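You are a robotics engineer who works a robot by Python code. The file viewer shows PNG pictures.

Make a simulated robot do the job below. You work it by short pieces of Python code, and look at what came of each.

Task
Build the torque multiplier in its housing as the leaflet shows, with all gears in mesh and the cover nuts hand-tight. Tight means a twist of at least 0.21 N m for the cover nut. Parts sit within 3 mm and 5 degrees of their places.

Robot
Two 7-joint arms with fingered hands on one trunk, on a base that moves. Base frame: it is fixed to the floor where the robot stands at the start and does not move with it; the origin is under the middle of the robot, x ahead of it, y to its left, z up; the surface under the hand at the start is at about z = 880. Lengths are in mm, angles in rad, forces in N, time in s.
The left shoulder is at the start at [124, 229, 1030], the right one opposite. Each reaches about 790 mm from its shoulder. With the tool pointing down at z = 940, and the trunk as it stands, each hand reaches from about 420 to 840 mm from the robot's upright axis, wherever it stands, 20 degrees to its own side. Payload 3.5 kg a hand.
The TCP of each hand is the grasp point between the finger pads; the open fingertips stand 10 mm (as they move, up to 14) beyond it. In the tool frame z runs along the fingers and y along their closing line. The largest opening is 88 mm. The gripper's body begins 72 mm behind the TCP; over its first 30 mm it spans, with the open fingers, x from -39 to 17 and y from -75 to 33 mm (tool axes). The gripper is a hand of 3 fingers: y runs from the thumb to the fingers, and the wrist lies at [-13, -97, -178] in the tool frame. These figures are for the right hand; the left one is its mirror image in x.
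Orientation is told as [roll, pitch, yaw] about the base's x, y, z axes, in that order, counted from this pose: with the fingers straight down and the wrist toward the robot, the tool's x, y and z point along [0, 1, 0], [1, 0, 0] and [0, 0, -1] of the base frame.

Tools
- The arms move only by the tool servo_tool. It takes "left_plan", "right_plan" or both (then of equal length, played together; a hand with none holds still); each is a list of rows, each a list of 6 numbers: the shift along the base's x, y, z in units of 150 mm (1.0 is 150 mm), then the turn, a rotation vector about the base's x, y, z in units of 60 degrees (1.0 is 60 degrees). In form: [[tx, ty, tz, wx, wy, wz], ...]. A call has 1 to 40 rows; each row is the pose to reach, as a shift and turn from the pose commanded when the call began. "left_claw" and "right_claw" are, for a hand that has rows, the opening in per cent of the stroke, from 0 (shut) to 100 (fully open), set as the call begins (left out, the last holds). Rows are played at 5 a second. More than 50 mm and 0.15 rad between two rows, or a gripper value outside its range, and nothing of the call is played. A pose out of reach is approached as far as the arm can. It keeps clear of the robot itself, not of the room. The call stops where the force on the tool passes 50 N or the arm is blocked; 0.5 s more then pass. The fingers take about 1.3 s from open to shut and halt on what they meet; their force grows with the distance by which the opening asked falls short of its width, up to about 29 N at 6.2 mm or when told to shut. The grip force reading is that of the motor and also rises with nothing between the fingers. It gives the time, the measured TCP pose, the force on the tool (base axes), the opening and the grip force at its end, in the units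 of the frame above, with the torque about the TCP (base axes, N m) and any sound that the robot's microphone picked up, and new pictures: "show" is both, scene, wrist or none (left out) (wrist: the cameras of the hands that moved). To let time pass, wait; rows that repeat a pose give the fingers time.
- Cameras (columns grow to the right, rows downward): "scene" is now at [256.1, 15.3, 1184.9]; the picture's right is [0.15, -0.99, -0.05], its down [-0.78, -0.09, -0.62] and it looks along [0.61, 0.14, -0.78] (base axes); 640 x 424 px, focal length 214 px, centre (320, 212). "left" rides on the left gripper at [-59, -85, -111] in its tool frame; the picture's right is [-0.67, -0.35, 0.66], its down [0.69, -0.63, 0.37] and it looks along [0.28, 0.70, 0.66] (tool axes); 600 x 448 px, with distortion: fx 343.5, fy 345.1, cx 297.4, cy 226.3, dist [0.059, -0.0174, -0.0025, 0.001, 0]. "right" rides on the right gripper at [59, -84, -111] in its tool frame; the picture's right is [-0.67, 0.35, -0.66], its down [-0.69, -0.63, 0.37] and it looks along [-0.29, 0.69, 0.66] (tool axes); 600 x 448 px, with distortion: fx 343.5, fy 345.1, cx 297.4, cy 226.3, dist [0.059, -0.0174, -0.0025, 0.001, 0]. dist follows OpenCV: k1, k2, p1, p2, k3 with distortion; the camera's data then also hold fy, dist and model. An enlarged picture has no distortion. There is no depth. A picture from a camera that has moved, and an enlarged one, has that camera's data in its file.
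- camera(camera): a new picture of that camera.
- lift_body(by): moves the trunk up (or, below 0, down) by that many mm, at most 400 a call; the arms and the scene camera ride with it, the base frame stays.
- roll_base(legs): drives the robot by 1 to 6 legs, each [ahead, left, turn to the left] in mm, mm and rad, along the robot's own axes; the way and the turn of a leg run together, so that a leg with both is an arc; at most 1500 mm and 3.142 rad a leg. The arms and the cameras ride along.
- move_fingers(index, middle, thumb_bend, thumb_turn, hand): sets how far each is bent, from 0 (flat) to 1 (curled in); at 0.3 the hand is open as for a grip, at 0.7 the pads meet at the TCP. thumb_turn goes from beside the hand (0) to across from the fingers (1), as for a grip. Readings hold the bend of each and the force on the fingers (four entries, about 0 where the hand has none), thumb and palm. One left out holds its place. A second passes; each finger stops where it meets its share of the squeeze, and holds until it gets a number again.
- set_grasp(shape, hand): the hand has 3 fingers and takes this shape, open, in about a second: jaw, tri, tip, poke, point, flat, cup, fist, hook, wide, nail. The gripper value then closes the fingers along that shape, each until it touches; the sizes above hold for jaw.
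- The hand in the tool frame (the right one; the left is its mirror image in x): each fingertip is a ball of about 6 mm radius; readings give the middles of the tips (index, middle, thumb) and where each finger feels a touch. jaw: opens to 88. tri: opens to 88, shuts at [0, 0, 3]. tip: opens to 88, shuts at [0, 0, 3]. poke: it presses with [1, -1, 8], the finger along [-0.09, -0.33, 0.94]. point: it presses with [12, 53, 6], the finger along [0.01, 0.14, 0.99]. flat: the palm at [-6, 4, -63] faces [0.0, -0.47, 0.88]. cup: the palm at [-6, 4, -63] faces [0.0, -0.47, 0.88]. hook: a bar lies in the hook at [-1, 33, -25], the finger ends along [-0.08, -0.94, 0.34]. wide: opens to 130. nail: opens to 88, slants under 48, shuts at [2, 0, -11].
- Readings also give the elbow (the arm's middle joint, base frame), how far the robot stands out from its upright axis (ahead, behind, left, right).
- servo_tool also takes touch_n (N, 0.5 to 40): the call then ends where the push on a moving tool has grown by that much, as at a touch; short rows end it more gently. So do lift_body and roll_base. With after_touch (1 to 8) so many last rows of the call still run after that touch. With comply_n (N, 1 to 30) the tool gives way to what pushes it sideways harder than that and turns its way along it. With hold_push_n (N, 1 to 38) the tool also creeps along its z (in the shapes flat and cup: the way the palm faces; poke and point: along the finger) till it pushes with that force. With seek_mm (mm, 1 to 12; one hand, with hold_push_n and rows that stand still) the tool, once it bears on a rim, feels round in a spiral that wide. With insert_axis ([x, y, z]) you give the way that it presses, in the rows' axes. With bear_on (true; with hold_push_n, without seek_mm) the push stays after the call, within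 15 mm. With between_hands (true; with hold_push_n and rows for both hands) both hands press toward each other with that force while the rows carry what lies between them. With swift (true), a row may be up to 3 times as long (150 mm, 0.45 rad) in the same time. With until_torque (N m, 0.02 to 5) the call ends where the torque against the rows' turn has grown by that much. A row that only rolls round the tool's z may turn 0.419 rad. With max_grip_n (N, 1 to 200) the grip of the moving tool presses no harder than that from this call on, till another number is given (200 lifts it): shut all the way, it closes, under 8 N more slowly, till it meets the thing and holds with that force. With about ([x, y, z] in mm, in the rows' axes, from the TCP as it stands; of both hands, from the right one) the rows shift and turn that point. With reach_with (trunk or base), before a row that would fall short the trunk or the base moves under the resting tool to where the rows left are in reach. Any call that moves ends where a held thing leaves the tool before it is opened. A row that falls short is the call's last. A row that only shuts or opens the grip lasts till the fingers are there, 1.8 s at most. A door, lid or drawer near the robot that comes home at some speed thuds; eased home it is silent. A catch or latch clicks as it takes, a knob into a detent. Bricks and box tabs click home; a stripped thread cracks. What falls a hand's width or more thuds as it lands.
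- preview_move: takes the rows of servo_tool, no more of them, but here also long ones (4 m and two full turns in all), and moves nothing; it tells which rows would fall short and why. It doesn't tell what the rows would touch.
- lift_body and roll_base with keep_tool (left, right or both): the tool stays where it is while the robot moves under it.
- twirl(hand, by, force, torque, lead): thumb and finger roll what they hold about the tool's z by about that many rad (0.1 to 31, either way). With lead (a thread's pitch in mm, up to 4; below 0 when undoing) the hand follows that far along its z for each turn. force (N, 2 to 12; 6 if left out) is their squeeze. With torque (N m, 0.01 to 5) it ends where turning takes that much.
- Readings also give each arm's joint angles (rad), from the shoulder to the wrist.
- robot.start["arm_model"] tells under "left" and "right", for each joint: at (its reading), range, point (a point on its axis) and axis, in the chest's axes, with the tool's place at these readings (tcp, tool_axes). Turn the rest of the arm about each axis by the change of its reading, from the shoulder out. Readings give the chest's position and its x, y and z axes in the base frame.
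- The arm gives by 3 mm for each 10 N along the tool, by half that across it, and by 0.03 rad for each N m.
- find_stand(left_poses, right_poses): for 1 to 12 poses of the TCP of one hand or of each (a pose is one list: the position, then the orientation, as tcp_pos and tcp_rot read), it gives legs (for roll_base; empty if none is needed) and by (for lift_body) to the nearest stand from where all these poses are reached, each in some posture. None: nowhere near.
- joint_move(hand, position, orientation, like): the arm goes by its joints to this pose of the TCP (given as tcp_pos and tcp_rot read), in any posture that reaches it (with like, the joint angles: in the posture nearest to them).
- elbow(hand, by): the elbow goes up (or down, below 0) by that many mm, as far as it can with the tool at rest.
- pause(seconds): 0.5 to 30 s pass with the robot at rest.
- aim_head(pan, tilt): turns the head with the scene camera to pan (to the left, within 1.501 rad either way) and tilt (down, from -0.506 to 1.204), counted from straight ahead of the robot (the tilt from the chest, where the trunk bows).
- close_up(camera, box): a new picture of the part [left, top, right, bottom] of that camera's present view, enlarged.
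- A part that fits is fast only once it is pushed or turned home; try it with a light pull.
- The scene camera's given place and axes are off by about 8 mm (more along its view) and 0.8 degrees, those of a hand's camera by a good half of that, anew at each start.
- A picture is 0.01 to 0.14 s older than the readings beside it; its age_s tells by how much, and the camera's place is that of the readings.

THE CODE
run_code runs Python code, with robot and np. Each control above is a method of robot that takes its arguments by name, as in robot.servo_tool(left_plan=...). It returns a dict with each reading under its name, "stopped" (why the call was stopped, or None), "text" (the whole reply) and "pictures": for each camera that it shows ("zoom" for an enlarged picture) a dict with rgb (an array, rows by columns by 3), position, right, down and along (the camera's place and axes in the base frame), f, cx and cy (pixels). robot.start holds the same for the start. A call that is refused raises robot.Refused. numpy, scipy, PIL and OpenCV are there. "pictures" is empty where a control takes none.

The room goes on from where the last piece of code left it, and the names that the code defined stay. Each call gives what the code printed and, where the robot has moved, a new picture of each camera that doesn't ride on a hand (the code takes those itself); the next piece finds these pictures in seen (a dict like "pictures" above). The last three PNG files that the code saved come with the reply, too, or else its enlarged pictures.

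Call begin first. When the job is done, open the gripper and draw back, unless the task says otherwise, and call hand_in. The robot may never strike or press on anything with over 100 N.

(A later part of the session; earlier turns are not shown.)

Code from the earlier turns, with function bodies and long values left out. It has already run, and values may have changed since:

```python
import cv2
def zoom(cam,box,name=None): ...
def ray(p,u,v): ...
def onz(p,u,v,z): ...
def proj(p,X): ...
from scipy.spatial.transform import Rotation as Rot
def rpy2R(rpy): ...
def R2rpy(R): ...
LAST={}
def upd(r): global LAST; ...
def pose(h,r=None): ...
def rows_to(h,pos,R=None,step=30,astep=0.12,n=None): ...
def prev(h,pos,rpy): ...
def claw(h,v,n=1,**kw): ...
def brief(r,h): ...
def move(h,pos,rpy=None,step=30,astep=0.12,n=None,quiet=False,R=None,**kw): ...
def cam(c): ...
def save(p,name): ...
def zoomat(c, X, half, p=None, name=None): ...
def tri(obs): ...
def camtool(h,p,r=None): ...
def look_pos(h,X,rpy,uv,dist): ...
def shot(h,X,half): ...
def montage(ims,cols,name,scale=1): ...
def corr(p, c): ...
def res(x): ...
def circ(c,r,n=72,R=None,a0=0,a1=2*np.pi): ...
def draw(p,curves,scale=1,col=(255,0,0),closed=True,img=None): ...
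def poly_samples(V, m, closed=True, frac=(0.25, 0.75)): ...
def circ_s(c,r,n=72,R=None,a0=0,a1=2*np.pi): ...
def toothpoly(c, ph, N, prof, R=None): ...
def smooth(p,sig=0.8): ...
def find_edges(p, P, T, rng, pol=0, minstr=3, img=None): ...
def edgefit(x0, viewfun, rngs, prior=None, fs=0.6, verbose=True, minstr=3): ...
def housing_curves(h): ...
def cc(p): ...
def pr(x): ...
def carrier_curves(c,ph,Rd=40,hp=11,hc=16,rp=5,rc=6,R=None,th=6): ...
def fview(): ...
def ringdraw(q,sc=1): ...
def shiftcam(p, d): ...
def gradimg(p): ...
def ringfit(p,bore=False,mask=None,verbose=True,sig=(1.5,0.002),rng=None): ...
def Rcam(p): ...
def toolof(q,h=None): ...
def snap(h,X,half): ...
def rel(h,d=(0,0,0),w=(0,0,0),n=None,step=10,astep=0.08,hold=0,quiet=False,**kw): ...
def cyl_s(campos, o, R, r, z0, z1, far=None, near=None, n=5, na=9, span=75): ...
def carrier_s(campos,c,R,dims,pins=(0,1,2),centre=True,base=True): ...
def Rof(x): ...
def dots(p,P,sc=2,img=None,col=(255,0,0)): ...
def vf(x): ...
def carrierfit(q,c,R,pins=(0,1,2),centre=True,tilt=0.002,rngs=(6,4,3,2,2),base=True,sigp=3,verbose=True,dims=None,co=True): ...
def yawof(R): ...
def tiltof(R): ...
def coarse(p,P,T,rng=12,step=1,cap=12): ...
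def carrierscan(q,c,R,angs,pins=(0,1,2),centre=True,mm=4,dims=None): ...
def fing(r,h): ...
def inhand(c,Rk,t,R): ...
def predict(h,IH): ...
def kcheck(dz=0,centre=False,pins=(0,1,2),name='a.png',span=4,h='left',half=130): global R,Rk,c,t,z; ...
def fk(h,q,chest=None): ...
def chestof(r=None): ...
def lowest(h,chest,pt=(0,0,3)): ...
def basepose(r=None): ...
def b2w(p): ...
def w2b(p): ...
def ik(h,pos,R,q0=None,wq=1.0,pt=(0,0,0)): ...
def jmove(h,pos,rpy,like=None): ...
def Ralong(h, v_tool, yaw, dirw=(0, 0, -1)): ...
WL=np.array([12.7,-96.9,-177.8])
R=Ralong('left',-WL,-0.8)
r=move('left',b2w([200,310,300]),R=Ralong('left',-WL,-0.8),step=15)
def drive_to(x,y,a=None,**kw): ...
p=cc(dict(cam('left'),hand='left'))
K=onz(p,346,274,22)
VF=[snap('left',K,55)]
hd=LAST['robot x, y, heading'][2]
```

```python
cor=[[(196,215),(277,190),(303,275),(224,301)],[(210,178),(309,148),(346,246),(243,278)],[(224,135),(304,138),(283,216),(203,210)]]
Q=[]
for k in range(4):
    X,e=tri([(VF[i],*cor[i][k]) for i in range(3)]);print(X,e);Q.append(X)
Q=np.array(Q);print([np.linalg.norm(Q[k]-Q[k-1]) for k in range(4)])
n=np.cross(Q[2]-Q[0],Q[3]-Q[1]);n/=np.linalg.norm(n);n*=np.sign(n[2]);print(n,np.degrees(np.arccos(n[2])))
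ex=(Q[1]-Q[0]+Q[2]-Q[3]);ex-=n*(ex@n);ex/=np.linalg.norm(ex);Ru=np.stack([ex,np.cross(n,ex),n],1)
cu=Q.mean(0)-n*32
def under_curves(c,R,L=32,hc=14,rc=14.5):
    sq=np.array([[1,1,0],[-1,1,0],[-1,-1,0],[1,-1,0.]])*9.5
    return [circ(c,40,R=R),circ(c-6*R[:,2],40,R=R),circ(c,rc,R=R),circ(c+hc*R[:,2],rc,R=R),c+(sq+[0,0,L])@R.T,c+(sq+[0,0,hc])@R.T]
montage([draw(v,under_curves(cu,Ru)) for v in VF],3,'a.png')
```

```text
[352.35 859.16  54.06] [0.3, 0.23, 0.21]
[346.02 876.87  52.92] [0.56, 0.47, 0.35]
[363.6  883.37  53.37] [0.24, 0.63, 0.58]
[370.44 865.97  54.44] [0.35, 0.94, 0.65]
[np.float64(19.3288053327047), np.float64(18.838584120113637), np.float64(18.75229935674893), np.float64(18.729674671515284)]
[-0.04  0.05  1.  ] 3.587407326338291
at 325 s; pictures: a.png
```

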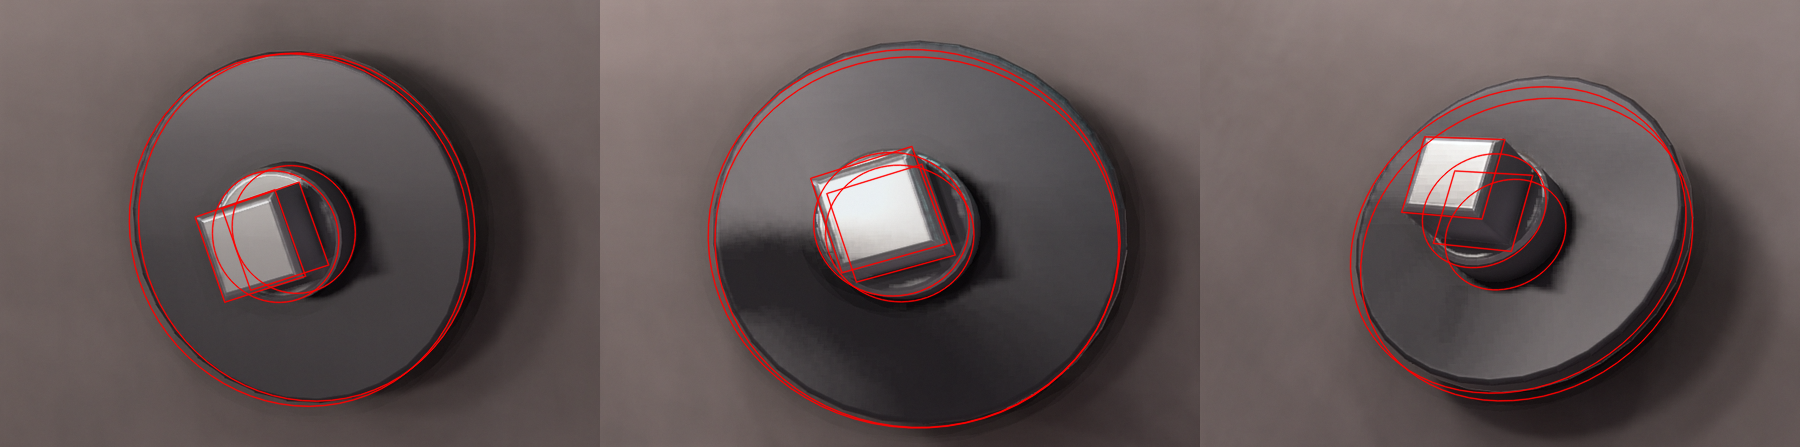

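```python
SQ=np.array([[1,1,0],[-1,1,0],[-1,-1,0],[1,-1,0.]])
a0=np.arctan2(ex[1],ex[0])
def under_s(campos,c,R,L,hc,rc,sq=9.5):
    P1,T1=cyl_s(campos,c,R,39.9,-4.5,-1.5,(39.9,-0.3),(39.9,-5.7),n=1,na=25,span=80)
    P2,T2=cyl_s(campos,c,R,rc,1,hc-1,None,(rc,0),n=2,na=12,span=70)
    P3,T3=poly_samples(c+(SQ*sq+[0,0,L])@R.T,5,frac=(0.15,0.85))
    return np.vstack([P1,P2,P3]),np.vstack([T1,T2,T3])
def vf(x):
    out=[]
    for i,v in enumerate(VF):
        q=shiftcam(v,np.r_[x[9+3*i:12+3*i],0,0,0])
        out.append((q,*under_s(q['position'],x[:3],Rof(x[3:6]),x[6],14,x[7],x[8]),0))
    return out
x,s=edgefit(np.r_[358.1,871.3,23,0,0,a0,31,15,9.5,np.zeros(9)],vf,[8,6,4,3,2],lambda x:x[9:]/0.7,minstr=1.5)
print(x[:9],np.degrees(x[3:6]),x[9:])
cu=x[:3].copy();Ru=Rof(x[3:6])
o=vf(x)
montage([dots(o[i][0],o[i][1],1,img=draw(o[i][0],under_curves(cu,Ru,x[6],13,x[7])[3:],col=(0,255,0))) for i in range(3)],3,'a.png')
```

```text
n 255 median px 0.42 inl 0.80
[358.16 870.6   23.77  -0.01  -0.02   1.91  28.47  14.69   8.92] [ -0.33  -1.03 109.48] [-0.3  -0.14  0.46 -0.21 -0.56 -0.88  0.51  0.71  0.42]
at 325 s; pictures: a.png
```

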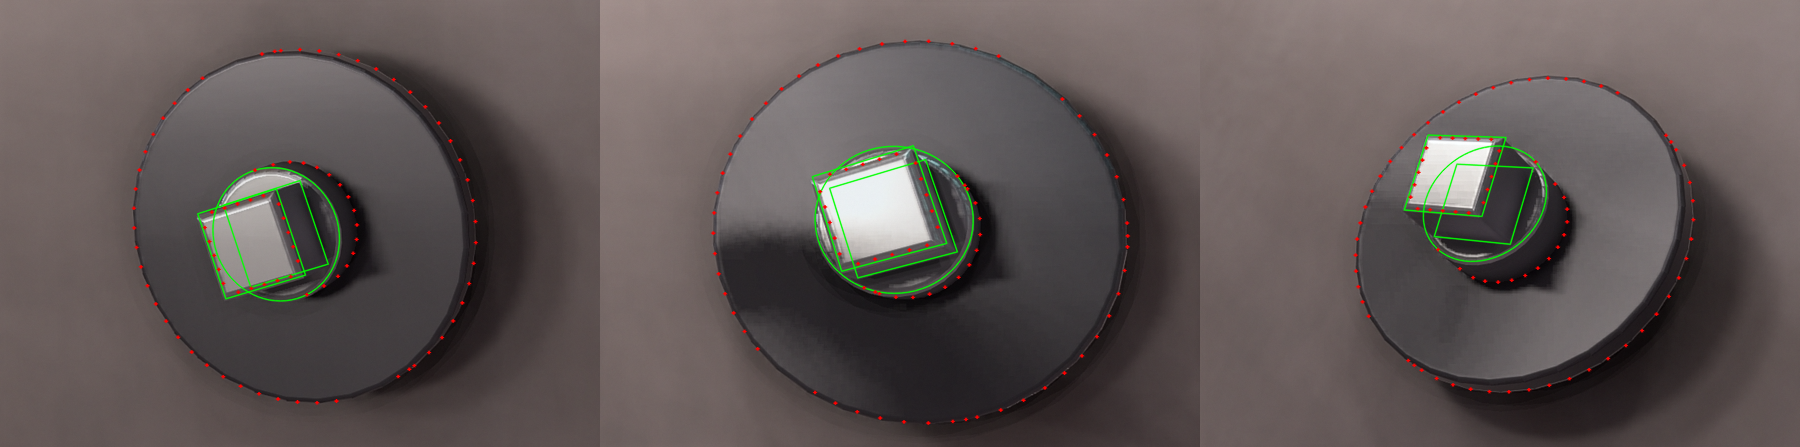

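```python
o,Rb=basepose()
drive_to(o[0],o[1]+380)
z=snap('left',cu-[0,0,5],50);print(z['position'],np.degrees(np.arctan2(*(z['position']-cu)[[1,0]])))
im=np.clip((z['rgb']/255.)**0.6*300,0,255).astype(np.uint8)
cs=[circ(cu-[0,0,6],40)]
for k in range(12):
    a=np.radians(19.5+30*k);cs.append(circ(cu+[30*np.cos(a),30*np.sin(a),-17.5],0.5,8))
montage([cv2.resize(im,None,fx=1.5,fy=1.5),draw(dict(z,rgb=im),cs,1.5)],2,'a.png')
```

```text
base [10.8, 1521.3, -1.565] None
[ 400.84 1402.52  269.  ] 85.41280238636996
at 330 s; pictures: scene, a.png
```

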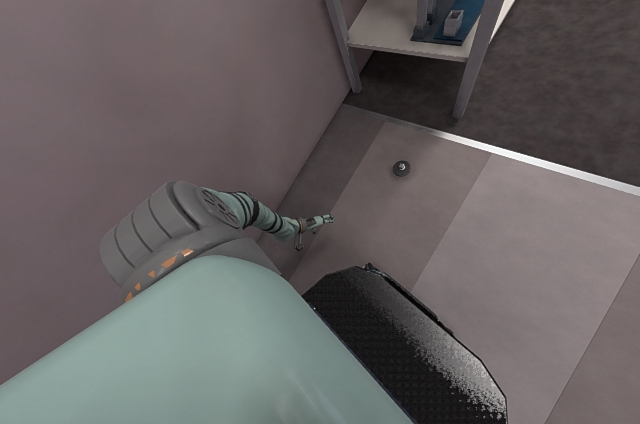

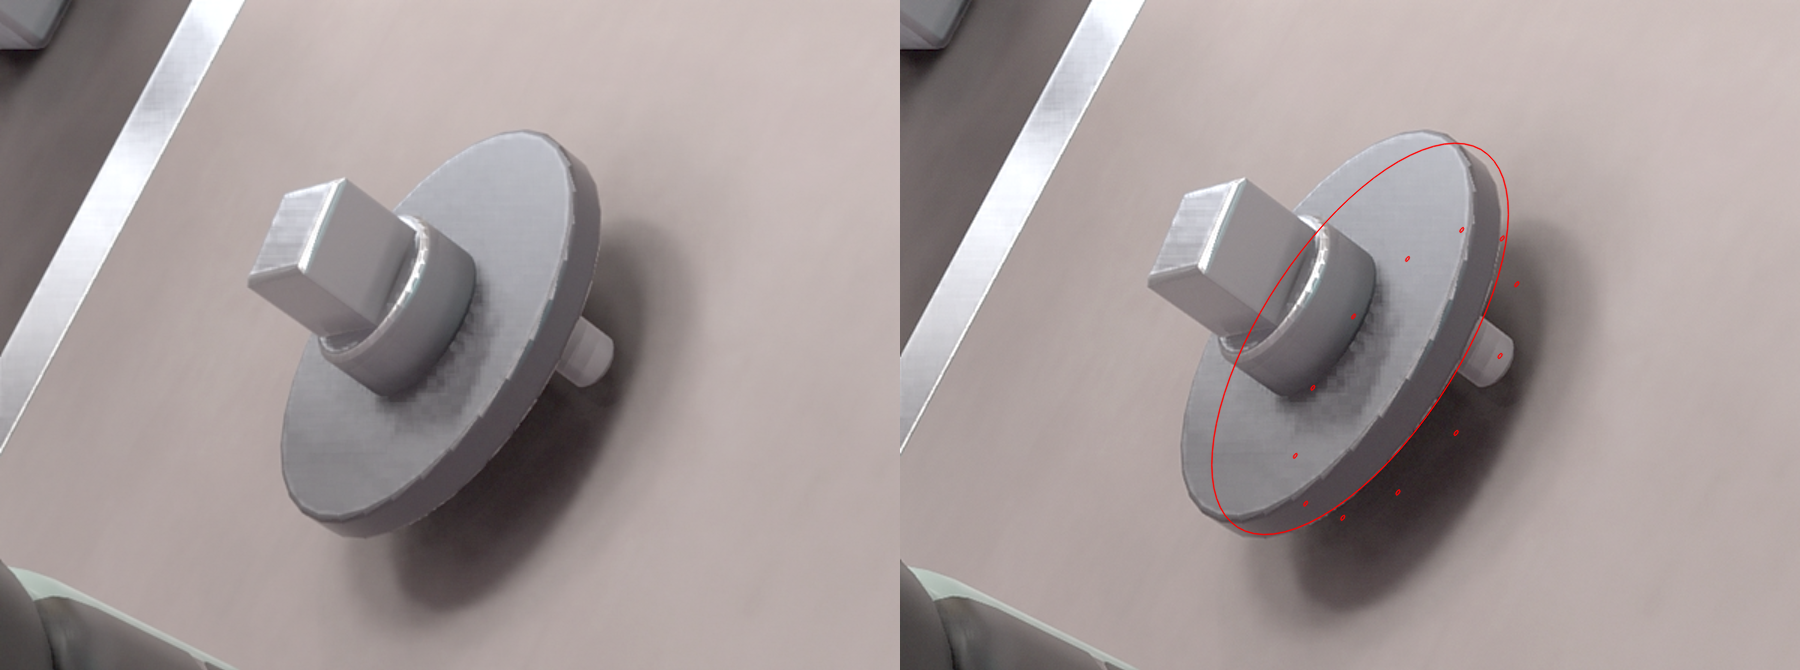

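```python
r=move('left',b2w([180,340,220]),R=Ralong('left',-WL,np.radians(-120)),step=20)
drive_to(cu[0]-300,cu[1]+165+120,-np.pi/2)
drive_to(cu[0]-300,cu[1]+165)
print(w2b(cu))
upd(robot.set_grasp(shape='jaw',hand='left'))
r=upd(robot.move_fingers(index=0.0,middle=0.0,thumb_bend=0.3,hand='left'));r=upd(robot.pause(seconds=1));print(r['left_fingertips'])
def shoulder(): return fk('left',LAST['left_joint angles'],chestof())[2][1]
def pose_for(pt,X,yaw):
    # tool pose that puts tool point pt at X, with shoulder, wrist and point in line
    R=Ralong('left',np.array(pt)-WL,yaw,np.array(X)-shoulder())
    return np.array(X)-R@np.array(pt),R
TIPS=np.array(r['left_fingertips']);PV=(TIPS[0]+TIPS[1])/2
YAW=np.radians(-120);E=np.array([np.cos(YAW),np.sin(YAW),0])
pos,R=pose_for(PV,np.r_[cu[:2],110]-35*E,YAW);print(w2b(pos),R2rpy(R))
print(robot.preview_move(left_plan=rows_to('left',pos,R,step=15))['text'])
pos2,R2=pose_for(PV,np.r_[cu[:2],45]-35*E,YAW)
print(robot.preview_move(left_plan=rows_to('left',pos2,R2,step=15))['text'])
```

```text
left t 333.3 pos [351.9, 1343.7, 218.1] rot [0.069, 0.496, -2.072] F [-0.3, -0.2, -0.1] M [0.0, -0.02, 0.02] w 81.5 gf 0.0 stop None
base [56.5, 1161.7, -1.569] None
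base [59.8, 1037.1, -1.574] None
[165.55 298.89  23.77]
[[-10.2, 80.0, -19.6], [8.9, 89.3, -15.5], [0.2, -49.7, 1.1]]
[ 76.57 342.95 167.49] [ 0.21  0.93 -1.93]
left hand would fall short: row 5, 6, 7, 8 (row 5: joint 3, 5 at its end (1 is at the shoulder); short by 7.0 mm and 0.035 rad; another posture of the arm reaches the last pose; with reach_with the robot looks for a place from which the rows are in reach)
left fingertips at the last pose, as now bent (base frame): [[368.0, 908.0, 114.0], [383.0, 896.0, 107.0], [413.0, 989.0, 207.0]]
left hand would fall short: row 7, 8, 9, 10, 11 (row 7: joint 3, 5 at its end (1 is at the shoulder); short by 14.0 mm and 0.052 rad; another posture of the arm reaches the last pose; with reach_with the robot looks for a place from which the rows are in reach)
left fingertips at the last pose, as now bent (base frame): [[368.0, 908.0, 49.0], [383.0, 896.0, 42.0], [414.0, 990.0, 142.0]]
at 341 s; pictures: scene
```

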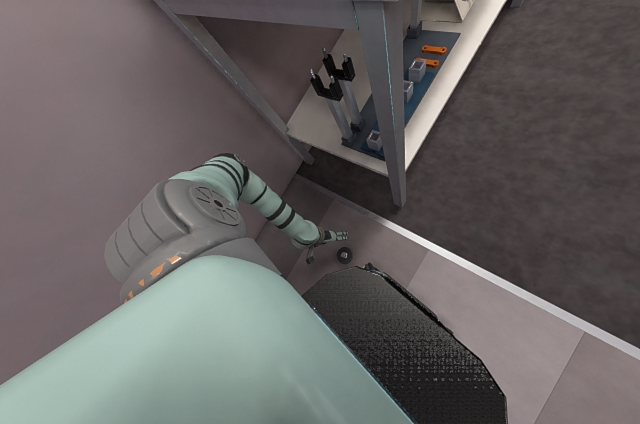

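```python
print(LAST['left_joint angles'])
def Rlook(pt,X,yaw,dirw):
    R=Ralong('left',np.array(pt)-WL,yaw,dirw);return np.array(X)-R@np.array(pt),R
for q0 in ([0.5,0.5,-1.4,0.8,-0.3,-0.3,1.2],[0.2,0.4,-0.3,0.8,0.3,-0.3,0.2]):
    q=np.array(q0)
    for pt,s_,zz in [(PV,-25,130),(PV,-25,46),(PV,20,60),(PV,65,56),([0,0,3],45,71)]:
        pos,R=pose_for(pt,np.r_[cu[:2],zz]+s_*E,YAW)
        q,e1,e2=ik('left',pos,R,q,wq=0.3);print(s_,zz,q,round(e1,2),round(e2,3))
```

```text
[0.581, 1.045, -1.621, 1.59, 2.639, 0.719, -1.85]
-25 130 [ 0.43  0.78 -1.43  1.34  0.47 -0.99  1.19] 0.0 0.0
-25 46 [ 0.5   0.41 -1.51  0.58  0.51 -0.53  0.92] 0.0 0.0
20 60 [ 0.52  0.49 -1.46  0.8   0.46 -0.66  1.01] 0.0 0.0
65 56 [ 0.58  0.45 -1.45  0.74  0.47 -0.63  1.  ] 0.0 0.0
45 71 [ 0.61  0.23 -1.66  0.27 -0.75 -0.26  2.17] 0.04 0.0
-25 130 [-0.08  0.33 -0.32  1.32  0.2  -1.05  0.26] 0.0 0.0
-25 46 [ 0.27  0.23 -0.41  0.56  0.05 -0.58  0.25] 0.0 0.0
20 60 [ 0.22  0.25 -0.39  0.78  0.09 -0.72  0.25] 0.0 0.0
65 56 [ 0.29  0.22 -0.39  0.73  0.08 -0.68  0.26] 0.0 0.0
45 71 [ 0.47  0.09  0.04  0.26 -0.22  0.04 -0.23] 0.02 0.0
at 341 s; pictures: none, as the robot has not moved
```

```python
pos,R=pose_for(PV,np.r_[cu[:2],190]-45*E,YAW)
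q,e1,e2=ik('left',pos,R,[0.2,0.7,-0.9,1.5,0.4,-1.0,0.8],wq=0.3);print(q,e1,e2)
r=jmove('left',pos,R2rpy(R),q)
pos,R=pose_for(PV,np.r_[cu[:2],85]-28*E,YAW)
r=move('left',pos,R=R,step=15);r=upd(robot.pause(seconds=0.5));print(r['left_joint angles'],r['left_fingertips'])
def sphere_curve(q,X,r):
    d=X-q['position'];D=np.linalg.norm(d);d/=D
    a=np.cross(d,[0,0,1.]);a/=np.linalg.norm(a);b=np.cross(d,a)
    return circ(X-d*r*r/D,r*np.sqrt(1-r*r/D/D),32,R=np.stack([a,b,d],1))
def tipcurves(q,h='left',tips=None):
    t,R=toolof(q) if q.get('hand')==h else pose(h)
    return [sphere_curve(q,t+R@np.array(p),6) for p in (LAST[h+'_fingertips'] if tips is None else tips)]
z=snap('left',cu+[0,0,20],100)
save(draw(z,under_curves(cu,Ru,30,12,14.6)+tipcurves(z),2),'a.png')
```

```text
[ 0.02  0.81 -0.88  1.65  0.45 -1.25  0.9 ] 0.0002101568313516814 7.649424379263088e-07
left t 343.6 pos [406.5, 965.5, 249.4] rot [0.231, 0.952, -1.906] F [-0.6, -0.4, -0.2] M [0.0, -0.02, 0.01] w 117.9 gf 0.0 stop None
  q [-0.005, 0.792, -0.845, 1.658, 0.436, -1.264, 0.871] rel [ 70.69 346.93 249.4 ] chest [57.7, 909.9, 885.9]
left t 345.5 pos [399.1, 957.7, 140.7] rot [0.203, 0.903, -1.941] F [-0.5, -0.7, 0.2] M [-0.01, 0.0, -0.01] w 118.3 gf 0.0 stop None
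[0.213, 0.534, -0.934, 1.025, 0.286, -0.834, 0.735] [[-10.2, 81.1, -20.9], [8.9, 89.3, -15.5], [0.2, -49.7, 1.1]]
at 346 s; pictures: scene, a.png
```

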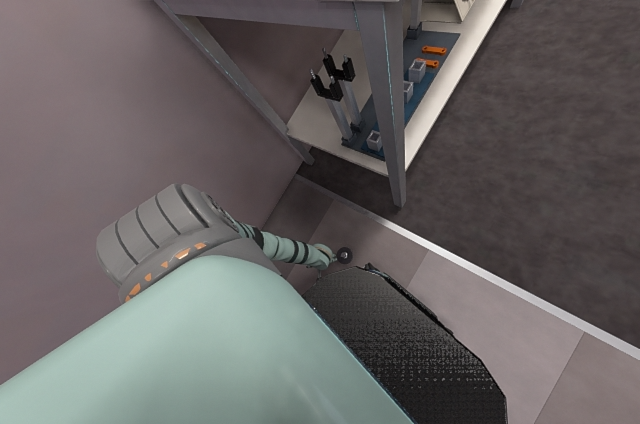

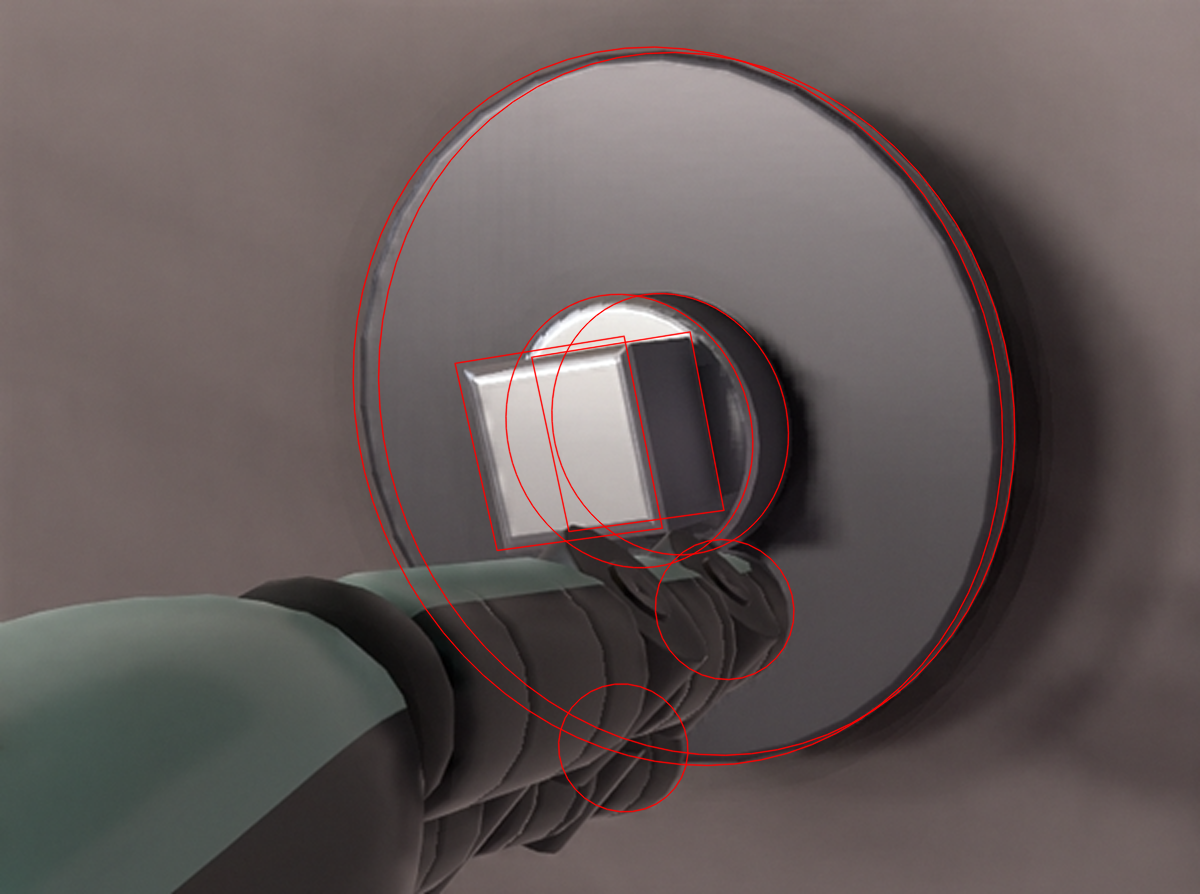

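```python
TIPS=np.array([[-10.1,81,-20.3],[8.7,89.3,-16]]);PV=TIPS.mean(0)
def vpose(X,yaw=YAW,roll=10,pitch=0,pt=None):
    pt=PV if pt is None else np.array(pt,float)
    pos,R=pose_for(pt,X,yaw)
    e=np.array([np.cos(yaw),np.sin(yaw),0]);l=np.array([-e[1],e[0],0])
    R=Rot.from_rotvec(l*np.radians(pitch)).as_matrix()@Rot.from_rotvec(e*np.radians(roll)).as_matrix()@R
    return np.array(X)-R@pt,R
for roll in [0,10,15]:
    pos,R=vpose(np.r_[cu[:2],46.5]-22*E,roll=roll)
    q,e1,e2=ik('left',pos,R,wq=0.3);print(roll,(pos+TIPS@R.T)[:,2],(pos+TIPS@R.T-cu)@E,q,e1)
pos,R=vpose(np.r_[cu[:2],75]-22*E);r=move('left',pos,R=R,step=10)
pos,R=vpose(np.r_[cu[:2],46.5]-22*E);r=move('left',pos,R=R,step=5,touch_n=3)
r=upd(robot.pause(seconds=0.5));fing(r,'left');print(r['left_joint angles'])
z=snap('left',cu+[0,0,20],100);t,R=toolof(z);print((t+TIPS@R.T-np.r_[cu[:2],0]))
save(draw(z,under_curves(cu,Ru,30,12,14.6)+tipcurves(z),2),'a.png')
save(zoomat('scene',cu+[0,0,20],54),'b.png')
```

```text
0 [49.92 43.08] [-22.87 -21.13] [ 0.36  0.36 -0.99  0.57  0.29 -0.57  0.63] 0.001209078467856244
10 [48.15 44.85] [-22.87 -21.13] [ 0.37  0.25 -1.03  0.46 -0.04 -0.68  1.05] 0.0021250330494958407
15 [47.25 45.75] [-22.87 -21.13] [ 0.46  0.12 -1.37  0.2   0.06 -0.65  1.32] 0.933484817058835
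left t 346.9 pos [388.9, 953.4, 129.1] rot [0.464, 0.857, -1.734] F [-0.3, 0.5, 0.3] M [0.01, -0.01, -0.03] w 118.6 gf 0.1 stop None
left t 347.7 pos [388.4, 954.8, 123.2] rot [0.464, 0.857, -1.734] F [0.3, -0.3, 0.2] M [0.02, 0.04, -0.02] w 118.6 gf 0.0 stop None
["left hand out of reach, approached as far as the arm can: row 2 (row 2: the arm would meet the robot's body; short by 4.0 mm and 0.0 rad)"]
  tips [[-10.2, 81.1, -20.9], [8.9, 89.3, -15.5], [0.2, -49.7, 1.1]] ff [0.0, 0.0, 0.1, 0.1, 0.0, 0.1] touch None
[0.239, 0.368, -0.895, 0.822, -0.003, -0.89, 0.974]
[[ 2.08 25.63 70.58]
 [19.11 13.79 67.31]]
at 348 s; pictures: scene, a.png, b.png
```

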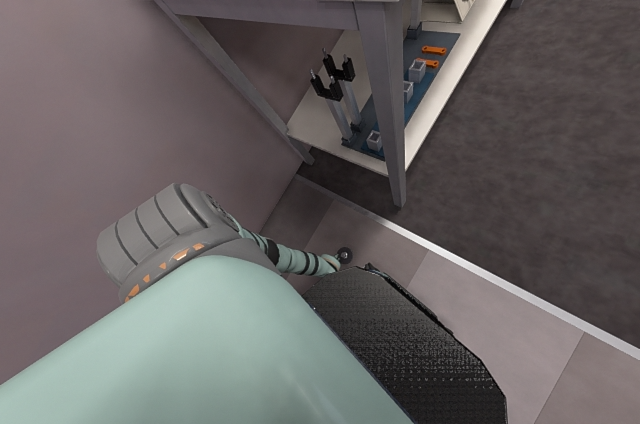

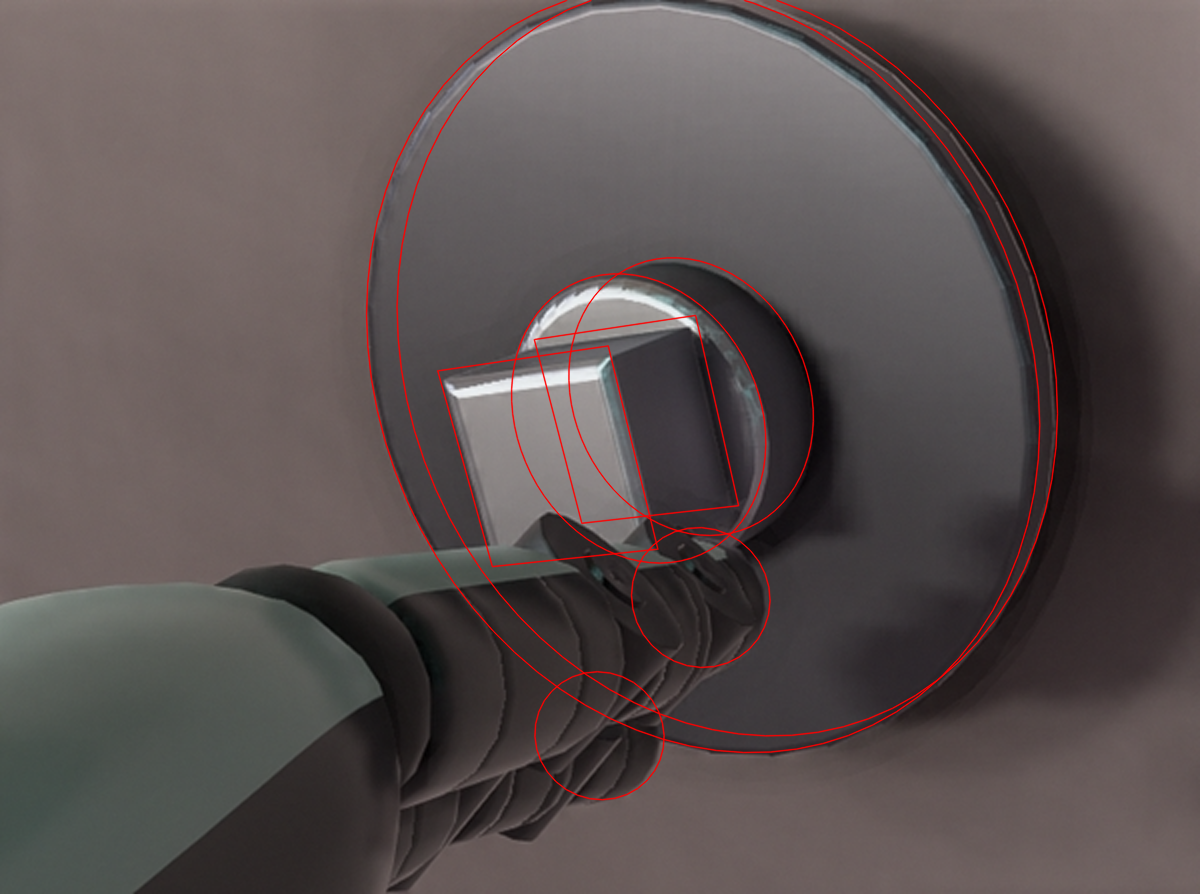

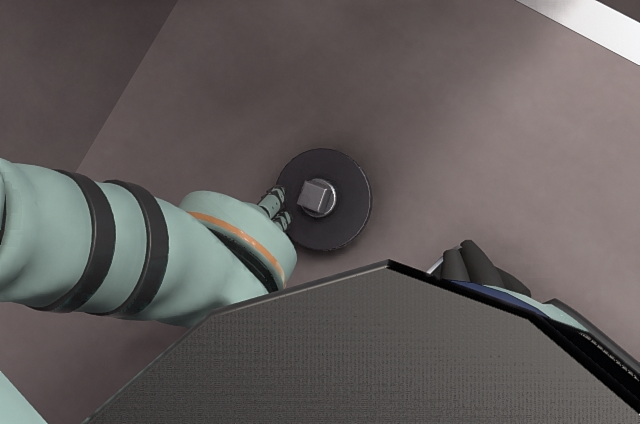

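```python
pos,R=vpose(np.r_[cu[:2],130]-22*E,roll=0);r=move('left',pos,R=R,step=10)
def path_rows(poses,h='left'):
    p0,Rc=pose(h);rows=[];pp,Rp=p0,Rc
    for pos,R in poses:
        w=Rot.from_matrix(R@Rp.T).as_rotvec();n=int(max(1,np.ceil(np.linalg.norm(pos-pp)/45),np.ceil(np.linalg.norm(w)/0.14)))
        for i in range(1,n+1):
            pi=pp+(pos-pp)*i/n;Ri=Rot.from_rotvec(w*i/n).as_matrix()@Rp
            rows.append(list(np.r_[(pi-p0)/150,Rot.from_matrix(Ri@Rc.T).as_rotvec()/(np.pi/3)]))
        pp,Rp=pos,R
    return rows
hd=LAST['robot x, y, heading'][2]
for ry,(bx,by) in [(-50,(150,320)),(-50,(150,335)),(-50,(170,325)),(-65,(160,330)),(-65,(160,320))]:
    yaw=hd+np.radians(ry);e=np.array([np.cos(yaw),np.sin(yaw),0]);c0=b2w([bx,by,0])
    ps=[vpose(c0+s_*e+[0,0,zz],yaw,roll=rl) for s_,zz,rl in [(-22,100,3),(-22,46,3),(0,55,3),(30,62,3),(60,60,3),(70,55,3)]]
    ps+=[vpose(c0+45*e+[0,0,70],yaw,roll=0,pt=[0,0,3])]
    rows=path_rows(ps);print(ry,bx,by,len(rows),robot.preview_move(left_plan=rows)['text'].split('\n')[0])
```

```text
left t 350.0 pos [396.2, 950.8, 186.4] rot [0.207, 0.908, -1.932] F [0.1, -1.1, 0.1] M [0.0, -0.01, 0.02] w 118.6 gf 0.0 stop None
-50 150 320 12 every row is in reach
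-50 150 335 12 every row is in reach
-50 170 325 12 every row is in reach
-65 160 330 14 left hand would fall short: row 14 (row 14: the arm is stretched; short by 5.0 mm and 0.035 rad; no clear posture reaches the last pose from here; with reach_with the robot looks for a place from which the rows are in reach)
-65 160 320 14 left hand would fall short: row 14 (row 14: the arm would meet the robot's body; short by 14.0 mm and 0.087 rad; no clear posture reaches the last pose from here; with reach_with the robot looks for a place from which the rows are in reach)
at 350 s; pictures: scene
```

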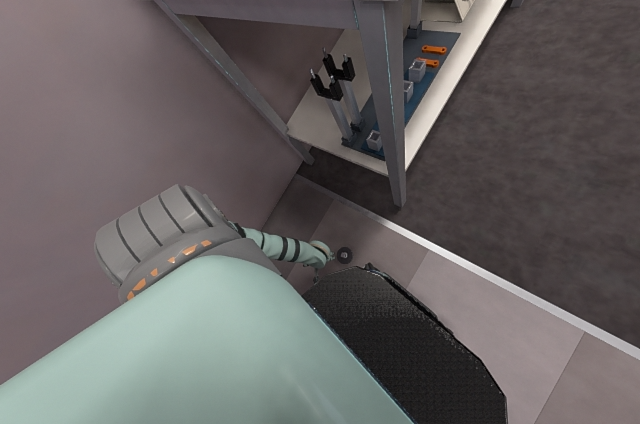

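```python
drive_to(-10,1010)
drive_to(-10,1010,np.radians(-72))
tb=np.r_[cu[:2],0]-Rot.from_euler('z',LAST['robot x, y, heading'][2]).as_matrix()@[155,325,0]
drive_to(tb[0],tb[1]);print(w2b(cu),LAST['stands out'])
YAW=np.radians(-122);E=np.array([np.cos(YAW),np.sin(YAW),0]);Lf=np.array([-E[1],E[0],0])
pos,R=vpose(np.r_[cu[:2],85]-24*E,YAW,roll=3);r=move('left',pos,R=R,step=10)
r=upd(robot.pause(seconds=0.5));print(r['left_joint angles'])
def underfit(q,c,R,rngs=(8,6,4,3,2),tilt=0.3,mask=None,verbose=True):
    c=np.array(c,float)
    def RR(x): return Rot.from_rotvec(x[3:6]).as_matrix()@R
    def vf(x):
        P,T=under_s(q['position'],x[:3],RR(x),29.5,12,14.65,9.4)
        return [(q,P,T,0,None if mask is None else mask(proj(q,P)))]
    x,s=edgefit(np.r_[c,0,0,0],vf,rngs,lambda x:np.r_[(x[:3]-c)/5,x[3:]/tilt],minstr=1.5,verbose=verbose)
    return x[:3],RR(x),vf(x)[0][1]
z=snap('left',cu+[0,0,20],110)
c,Rk,P=underfit(z,cu,Ru);print(c,yawof(Rk),tiltof(Rk));t,R=toolof(z);print(t+TIPS@R.T-np.r_[c[:2],0])
save(dots(z,P,img=draw(z,tipcurves(z),2)),'a.png')
```

```text
base [-12.3, 1009.1, -1.572] None
base [-9.8, 1010.8, -1.25] None
base [0.5, 913.1, -1.258] None
[150.5  327.23  23.77] [545.0, 253.0, 481.0, 577.0]
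left t 356.4 pos [397.5, 948.1, 145.5] rot [0.29, 0.955, -1.902] F [0.8, 0.7, 0.2] M [0.01, 0.05, 0.01] w 118.6 gf 0.1 stop None
[0.232, 0.571, -1.016, 1.0, 0.136, -0.867, 0.628]
n 83 median px 0.45 inl 0.83
[358.67 871.17  23.24] 109.25252374947888 [-1.74 -0.24]
[[ 3.34 25.22 88.66]
 [19.68 13.52 82.58]]
at 357 s; pictures: scene, a.png
```

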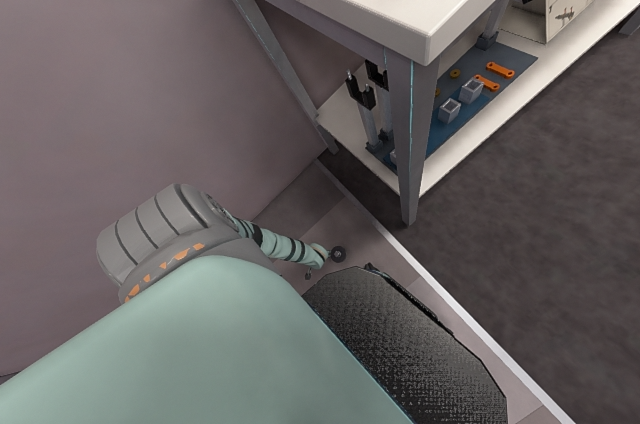

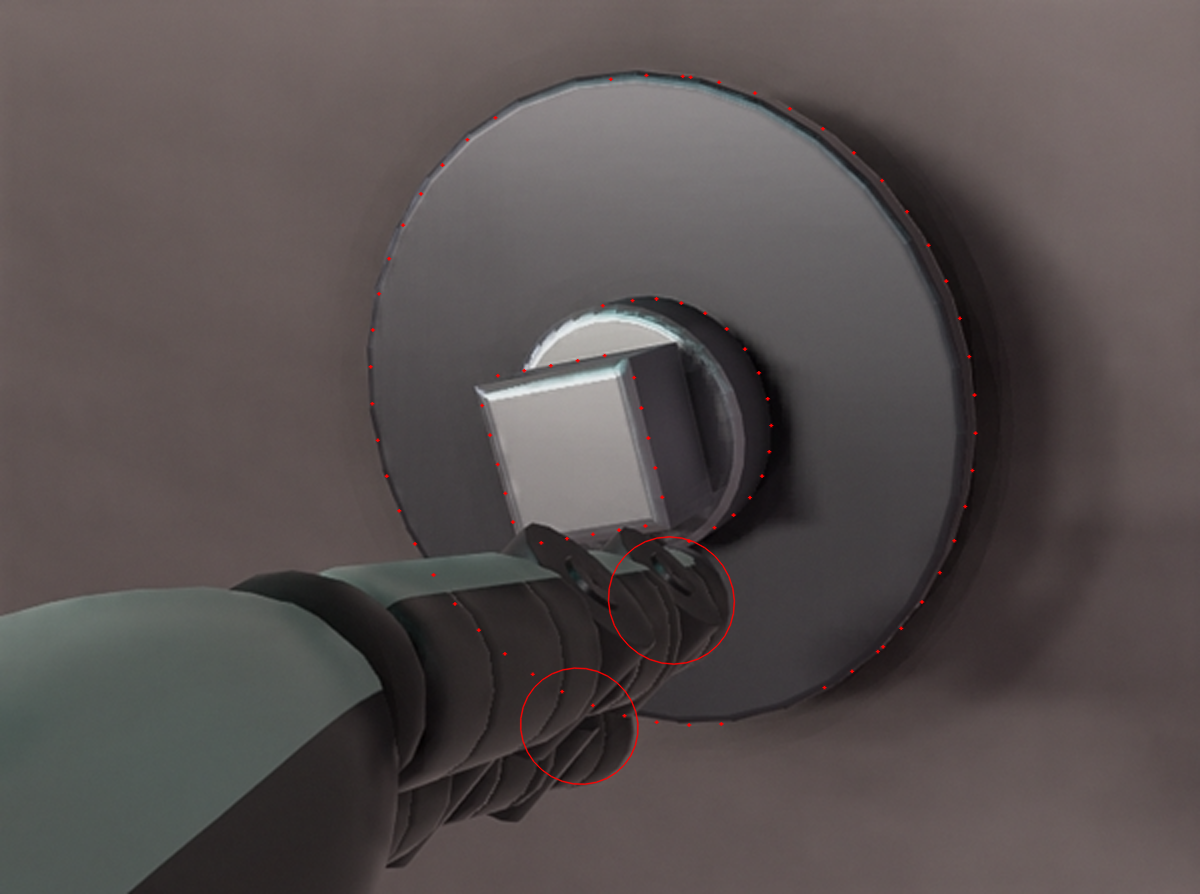

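```python
cu=np.array([358.4,870.9,23.5]);Ru=Rof([0,0,np.radians(109.4)])
Ep=np.array([np.cos(np.radians(-127)),np.sin(np.radians(-127)),0]);Lp=np.array([-Ep[1],Ep[0],0])
def tipT(th):
    # rigid motion of the carrier tipped by th degrees (2D: s along Ep, z)
    M=np.eye(2);tt=np.zeros(2);prev_=0
    for piv,lim in [((5.4,0),10.7),((34.5,5.5),64),((40,17.5),90),((40,23.5),140)]:
        a=np.radians(min(th,lim)-prev_)
        if a<=0: break
        P=M@np.array(piv)+tt;Q=np.array([[np.cos(a),np.sin(a)],[-np.sin(a),np.cos(a)]])
        M=Q@M;tt=Q@(tt-P)+P;prev_=lim
    return M,tt
def tip3(th,X):
    M,tt=tipT(th);d=np.array(X)-np.r_[cu[:2],0]
    s_,zz=M@[d@Ep,d[2]]+tt
    return np.r_[cu[:2],0]+s_*Ep+(d@Lp)*Lp+[0,0,zz]
def tipR(th): return Rot.from_rotvec(Lp*np.radians(th)).as_matrix()@Ru
V0=np.r_[cu[:2],46.5]+13.0*np.array([np.cos(np.radians(64.4)),np.sin(np.radians(64.4)),0])
for th in [0,10,20,30,45,60,75,90,100]: print(th,tip3(th,V0)-np.r_[cu[:2],0])
pos,R=vpose(V0-10*E+[0,0,25],YAW,roll=3);r=move('left',pos,R=R,step=10)
pos,R=vpose(V0-10*E,YAW,roll=3);r=move('left',pos,R=R,step=6,touch_n=3)
pos,R=vpose(V0-1*E,YAW,roll=3);r=move('left',pos,R=R,step=2);fing(r,'left')
def look(th,name=None):
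    r=upd(robot.pause(seconds=0.5));fing(r,'left');print('  F',r['left_mean force'])
    z=snap('left',tip3(th,cu)+[0,0,10],110);t,R=toolof(z);print('  V',t+R@PV-np.r_[cu[:2],0],'plan',tip3(th,V0)-np.r_[cu[:2],0])
    return draw(z,under_curves(tip3(th,cu),tipR(th),30,12,14.6)+tipcurves(z),1.5)
ims=[look(0)]
for ths in ([4,8,12],[16,20,25]):
    r=upd(robot.servo_tool(left_plan=path_rows([vpose(tip3(th,V0),YAW,roll=3) for th in ths])));brief(r,'left')
    ims.append(look(ths[-1]))
ims.append(zoomat('scene',cu+[0,0,20],54)['rgb'])
montage(ims,2,'a.png')
```

```text
0 [ 5.62 11.72 46.5 ]
10 [ 0.59  5.05 48.94]
20 [-4.85 -2.16 54.69]
30 [-10.84 -10.11  59.13]
45 [-20.47 -22.89  62.4 ]
60 [-30.28 -35.91  61.42]
75 [-39.71 -48.43  58.77]
90 [-48.52 -60.12  53.06]
100 [-53.82 -67.15  48.27]
left t 357.7 pos [394.8, 949.0, 129.7] rot [0.303, 0.956, -1.894] F [0.0, 1.0, 0.8] M [-0.05, -0.04, -0.02] w 118.6 gf 0.0 stop None
left t 359.0 pos [395.4, 949.4, 107.2] rot [0.285, 0.949, -1.912] F [-0.7, 0.3, 0.2] M [0.0, 0.03, -0.02] w 118.6 gf 0.1 stop None
left t 360.6 pos [391.2, 941.8, 105.6] rot [0.271, 0.951, -1.92] F [0.0, -0.4, 0.1] M [0.01, -0.01, 0.02] w 118.6 gf 0.3 stop None
  tips [[-10.2, 81.1, -20.9], [9.8, 89.3, -18.1], [0.2, -49.7, 1.1]] ff [0.0, 0.2, 0.0, 0.0, 0.0, 0.1] touch None
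  tips [[-10.2, 81.1, -20.9], [9.5, 89.5, -17.5], [0.2, -49.7, 1.1]] ff [0.0, 0.5, 0.0, 0.0, 0.1, 0.1] touch None
  F [-0.06, -0.09, -0.12]
  V [ 4.13 13.96 45.59] plan [ 5.62 11.72 46.5 ]
left t 362.3 pos [386.1, 933.7, 106.8] rot [0.276, 0.933, -1.917] F [1.3, 0.8, 1.0] M [0.02, -0.07, 0.06] w 117.5 gf 1.5 stop None
  tips [[-9.9, 83.3, -24.0], [8.3, 95.1, -23.3], [0.2, -49.7, 1.1]] ff [1.1, 1.6, 0.0, 0.0, 0.0, 0.0] touch [[-7.1, 89.5, -26.0], [4.7, 100.9, -24.8], None]
  F [1.27, 1.18, 0.33]
  V [-0.34  4.5  48.88] plan [-0.44  3.68 49.93]
left t 364.3 pos [377.3, 924.8, 115.3] rot [0.271, 0.914, -1.93] F [0.4, 0.1, 0.2] M [0.0, -0.04, 0.01] w 118.4 gf 0.1 stop None
  tips [[-9.2, 79.7, -17.9], [9.4, 88.8, -16.2], [0.2, -49.7, 1.1]] ff [0.0, 0.1, 0.0, 0.0, 0.0, 0.0] touch None
  F [-0.23, 0.54, -0.17]
  V [-10.    -5.78  58.17] plan [-7.78 -6.06 57.13]
at 365 s; pictures: scene, a.png
```

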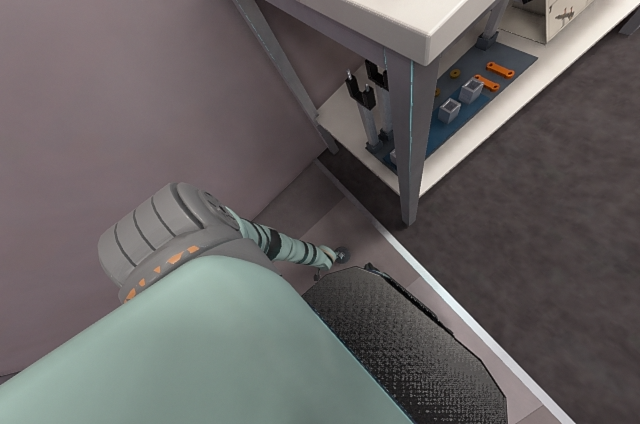

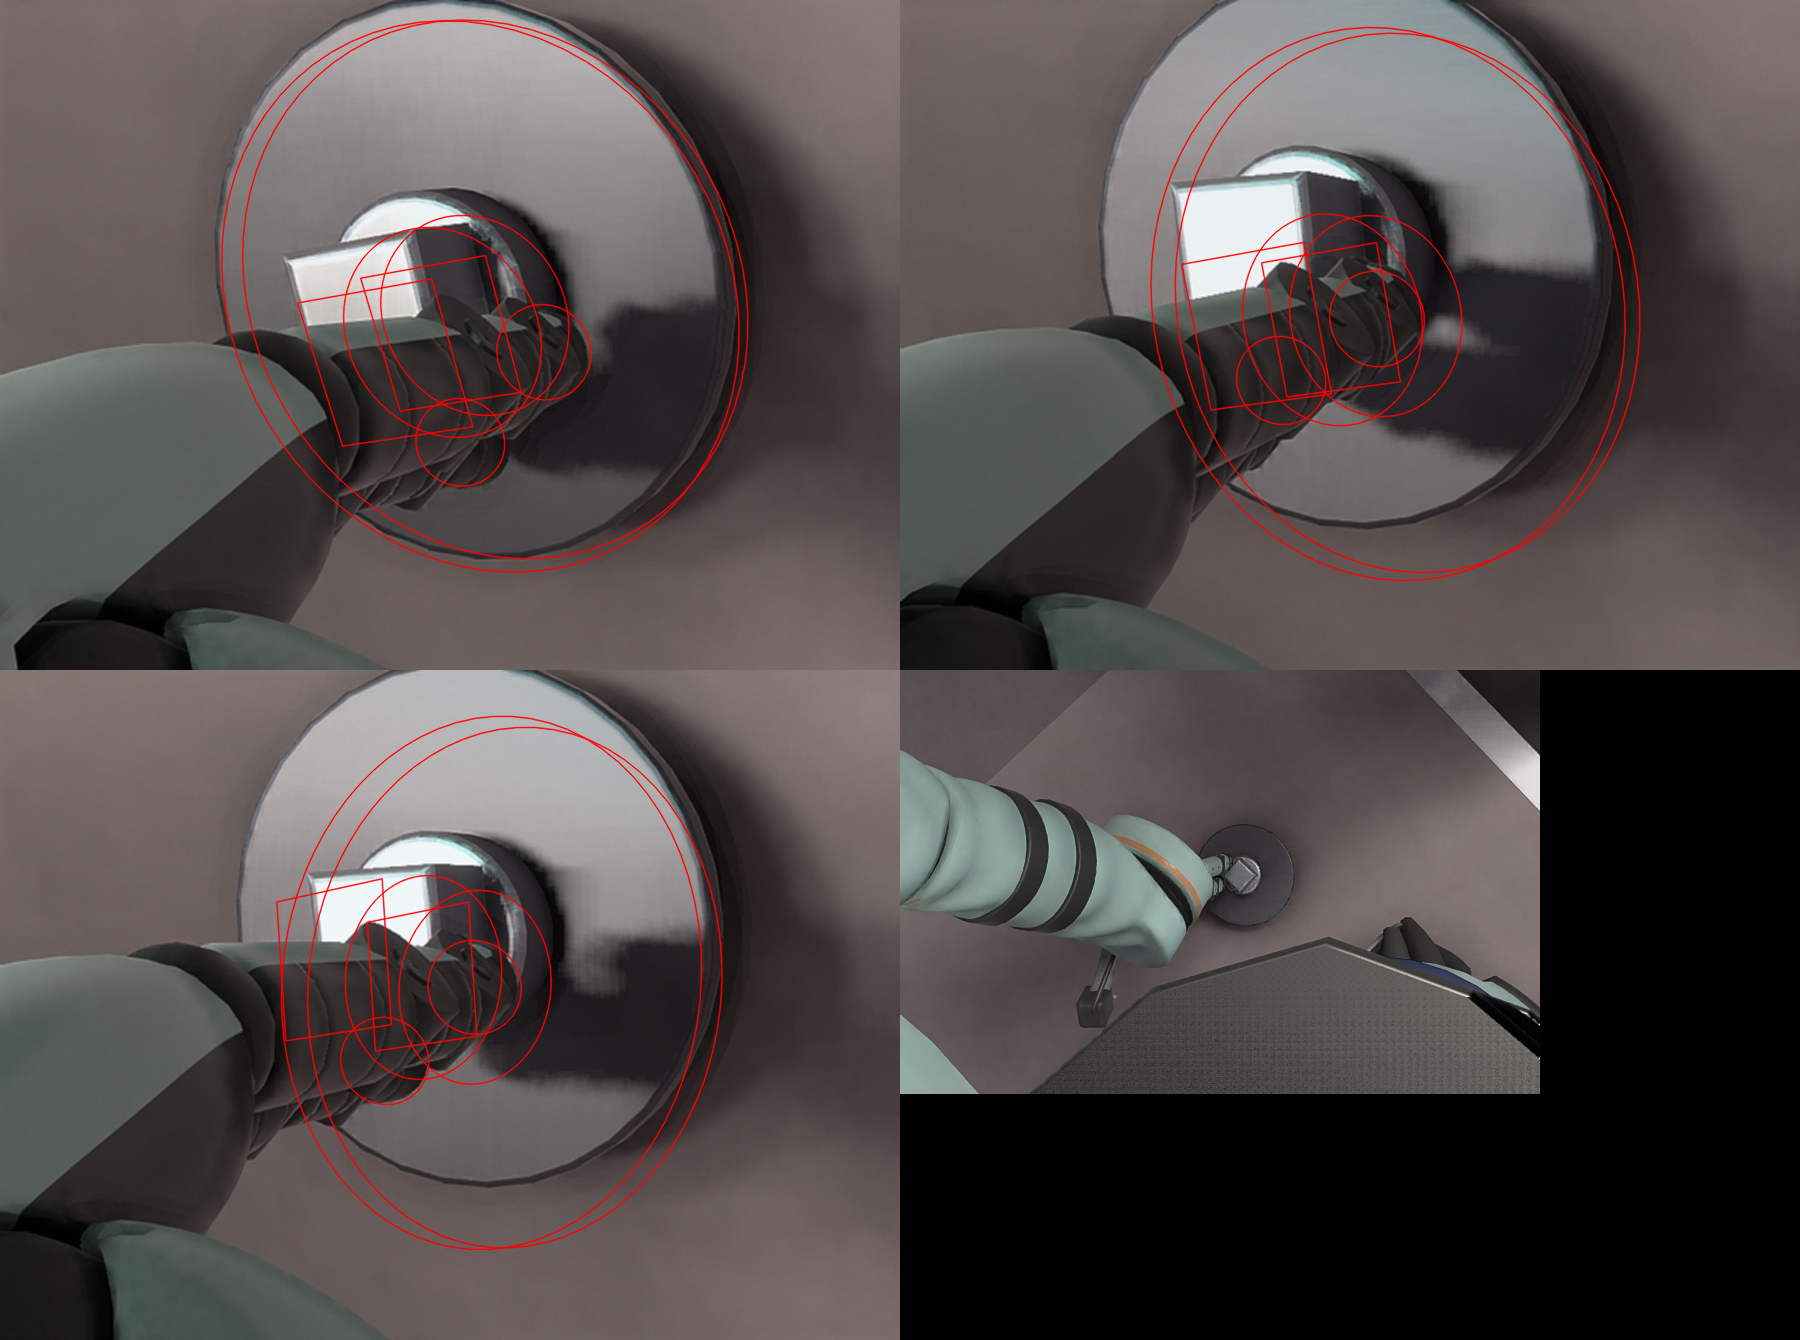

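```python
r=rel('left',[0,0,50],step=10)
upd(robot.set_grasp(shape='jaw',hand='right'))
upd(robot.aim_head(pan=-1.05,tilt=0.0))
ims=[]
for b in [0,0.1,0.2,0.35]:
    upd(robot.move_fingers(index=b,middle=b,thumb_bend=0.3,hand='right'));r=upd(robot.pause(seconds=0.5))
    t,R=pose('right');z=zoomat('scene',t+R@[0,30,-35],100)
    cs=[np.array([t+R@[-13,-97,-178],t+R@np.array(r['right_fingertips'][0])])]
    ims.append(draw(z,cs+tipcurves(z,'right'),1.4));print(b,r['right_fingertips'])
montage(ims,2,'a.png')
```

```text
left t 366.3 pos [378.2, 925.0, 164.8] rot [0.27, 0.914, -1.931] F [0.1, 0.2, -0.3] M [0.0, -0.02, 0.02] w 118.0 gf 0.0 stop None
0 [[9.3, 80.8, -19.8], [-8.5, 89.1, -16.1], [-0.1, -50.7, 0.8]]
0.1 [[8.0, 72.2, -11.1], [-9.1, 78.7, -5.9], [-0.1, -50.7, 0.8]]
0.2 [[5.7, 61.6, -3.4], [-9.0, 64.1, -0.3], [-0.7, -50.1, 1.1]]
0.35 [[5.5, 43.8, 3.1], [-8.7, 44.7, 5.2], [-0.7, -50.1, 1.1]]
at 376 s; pictures: scene, a.png
```

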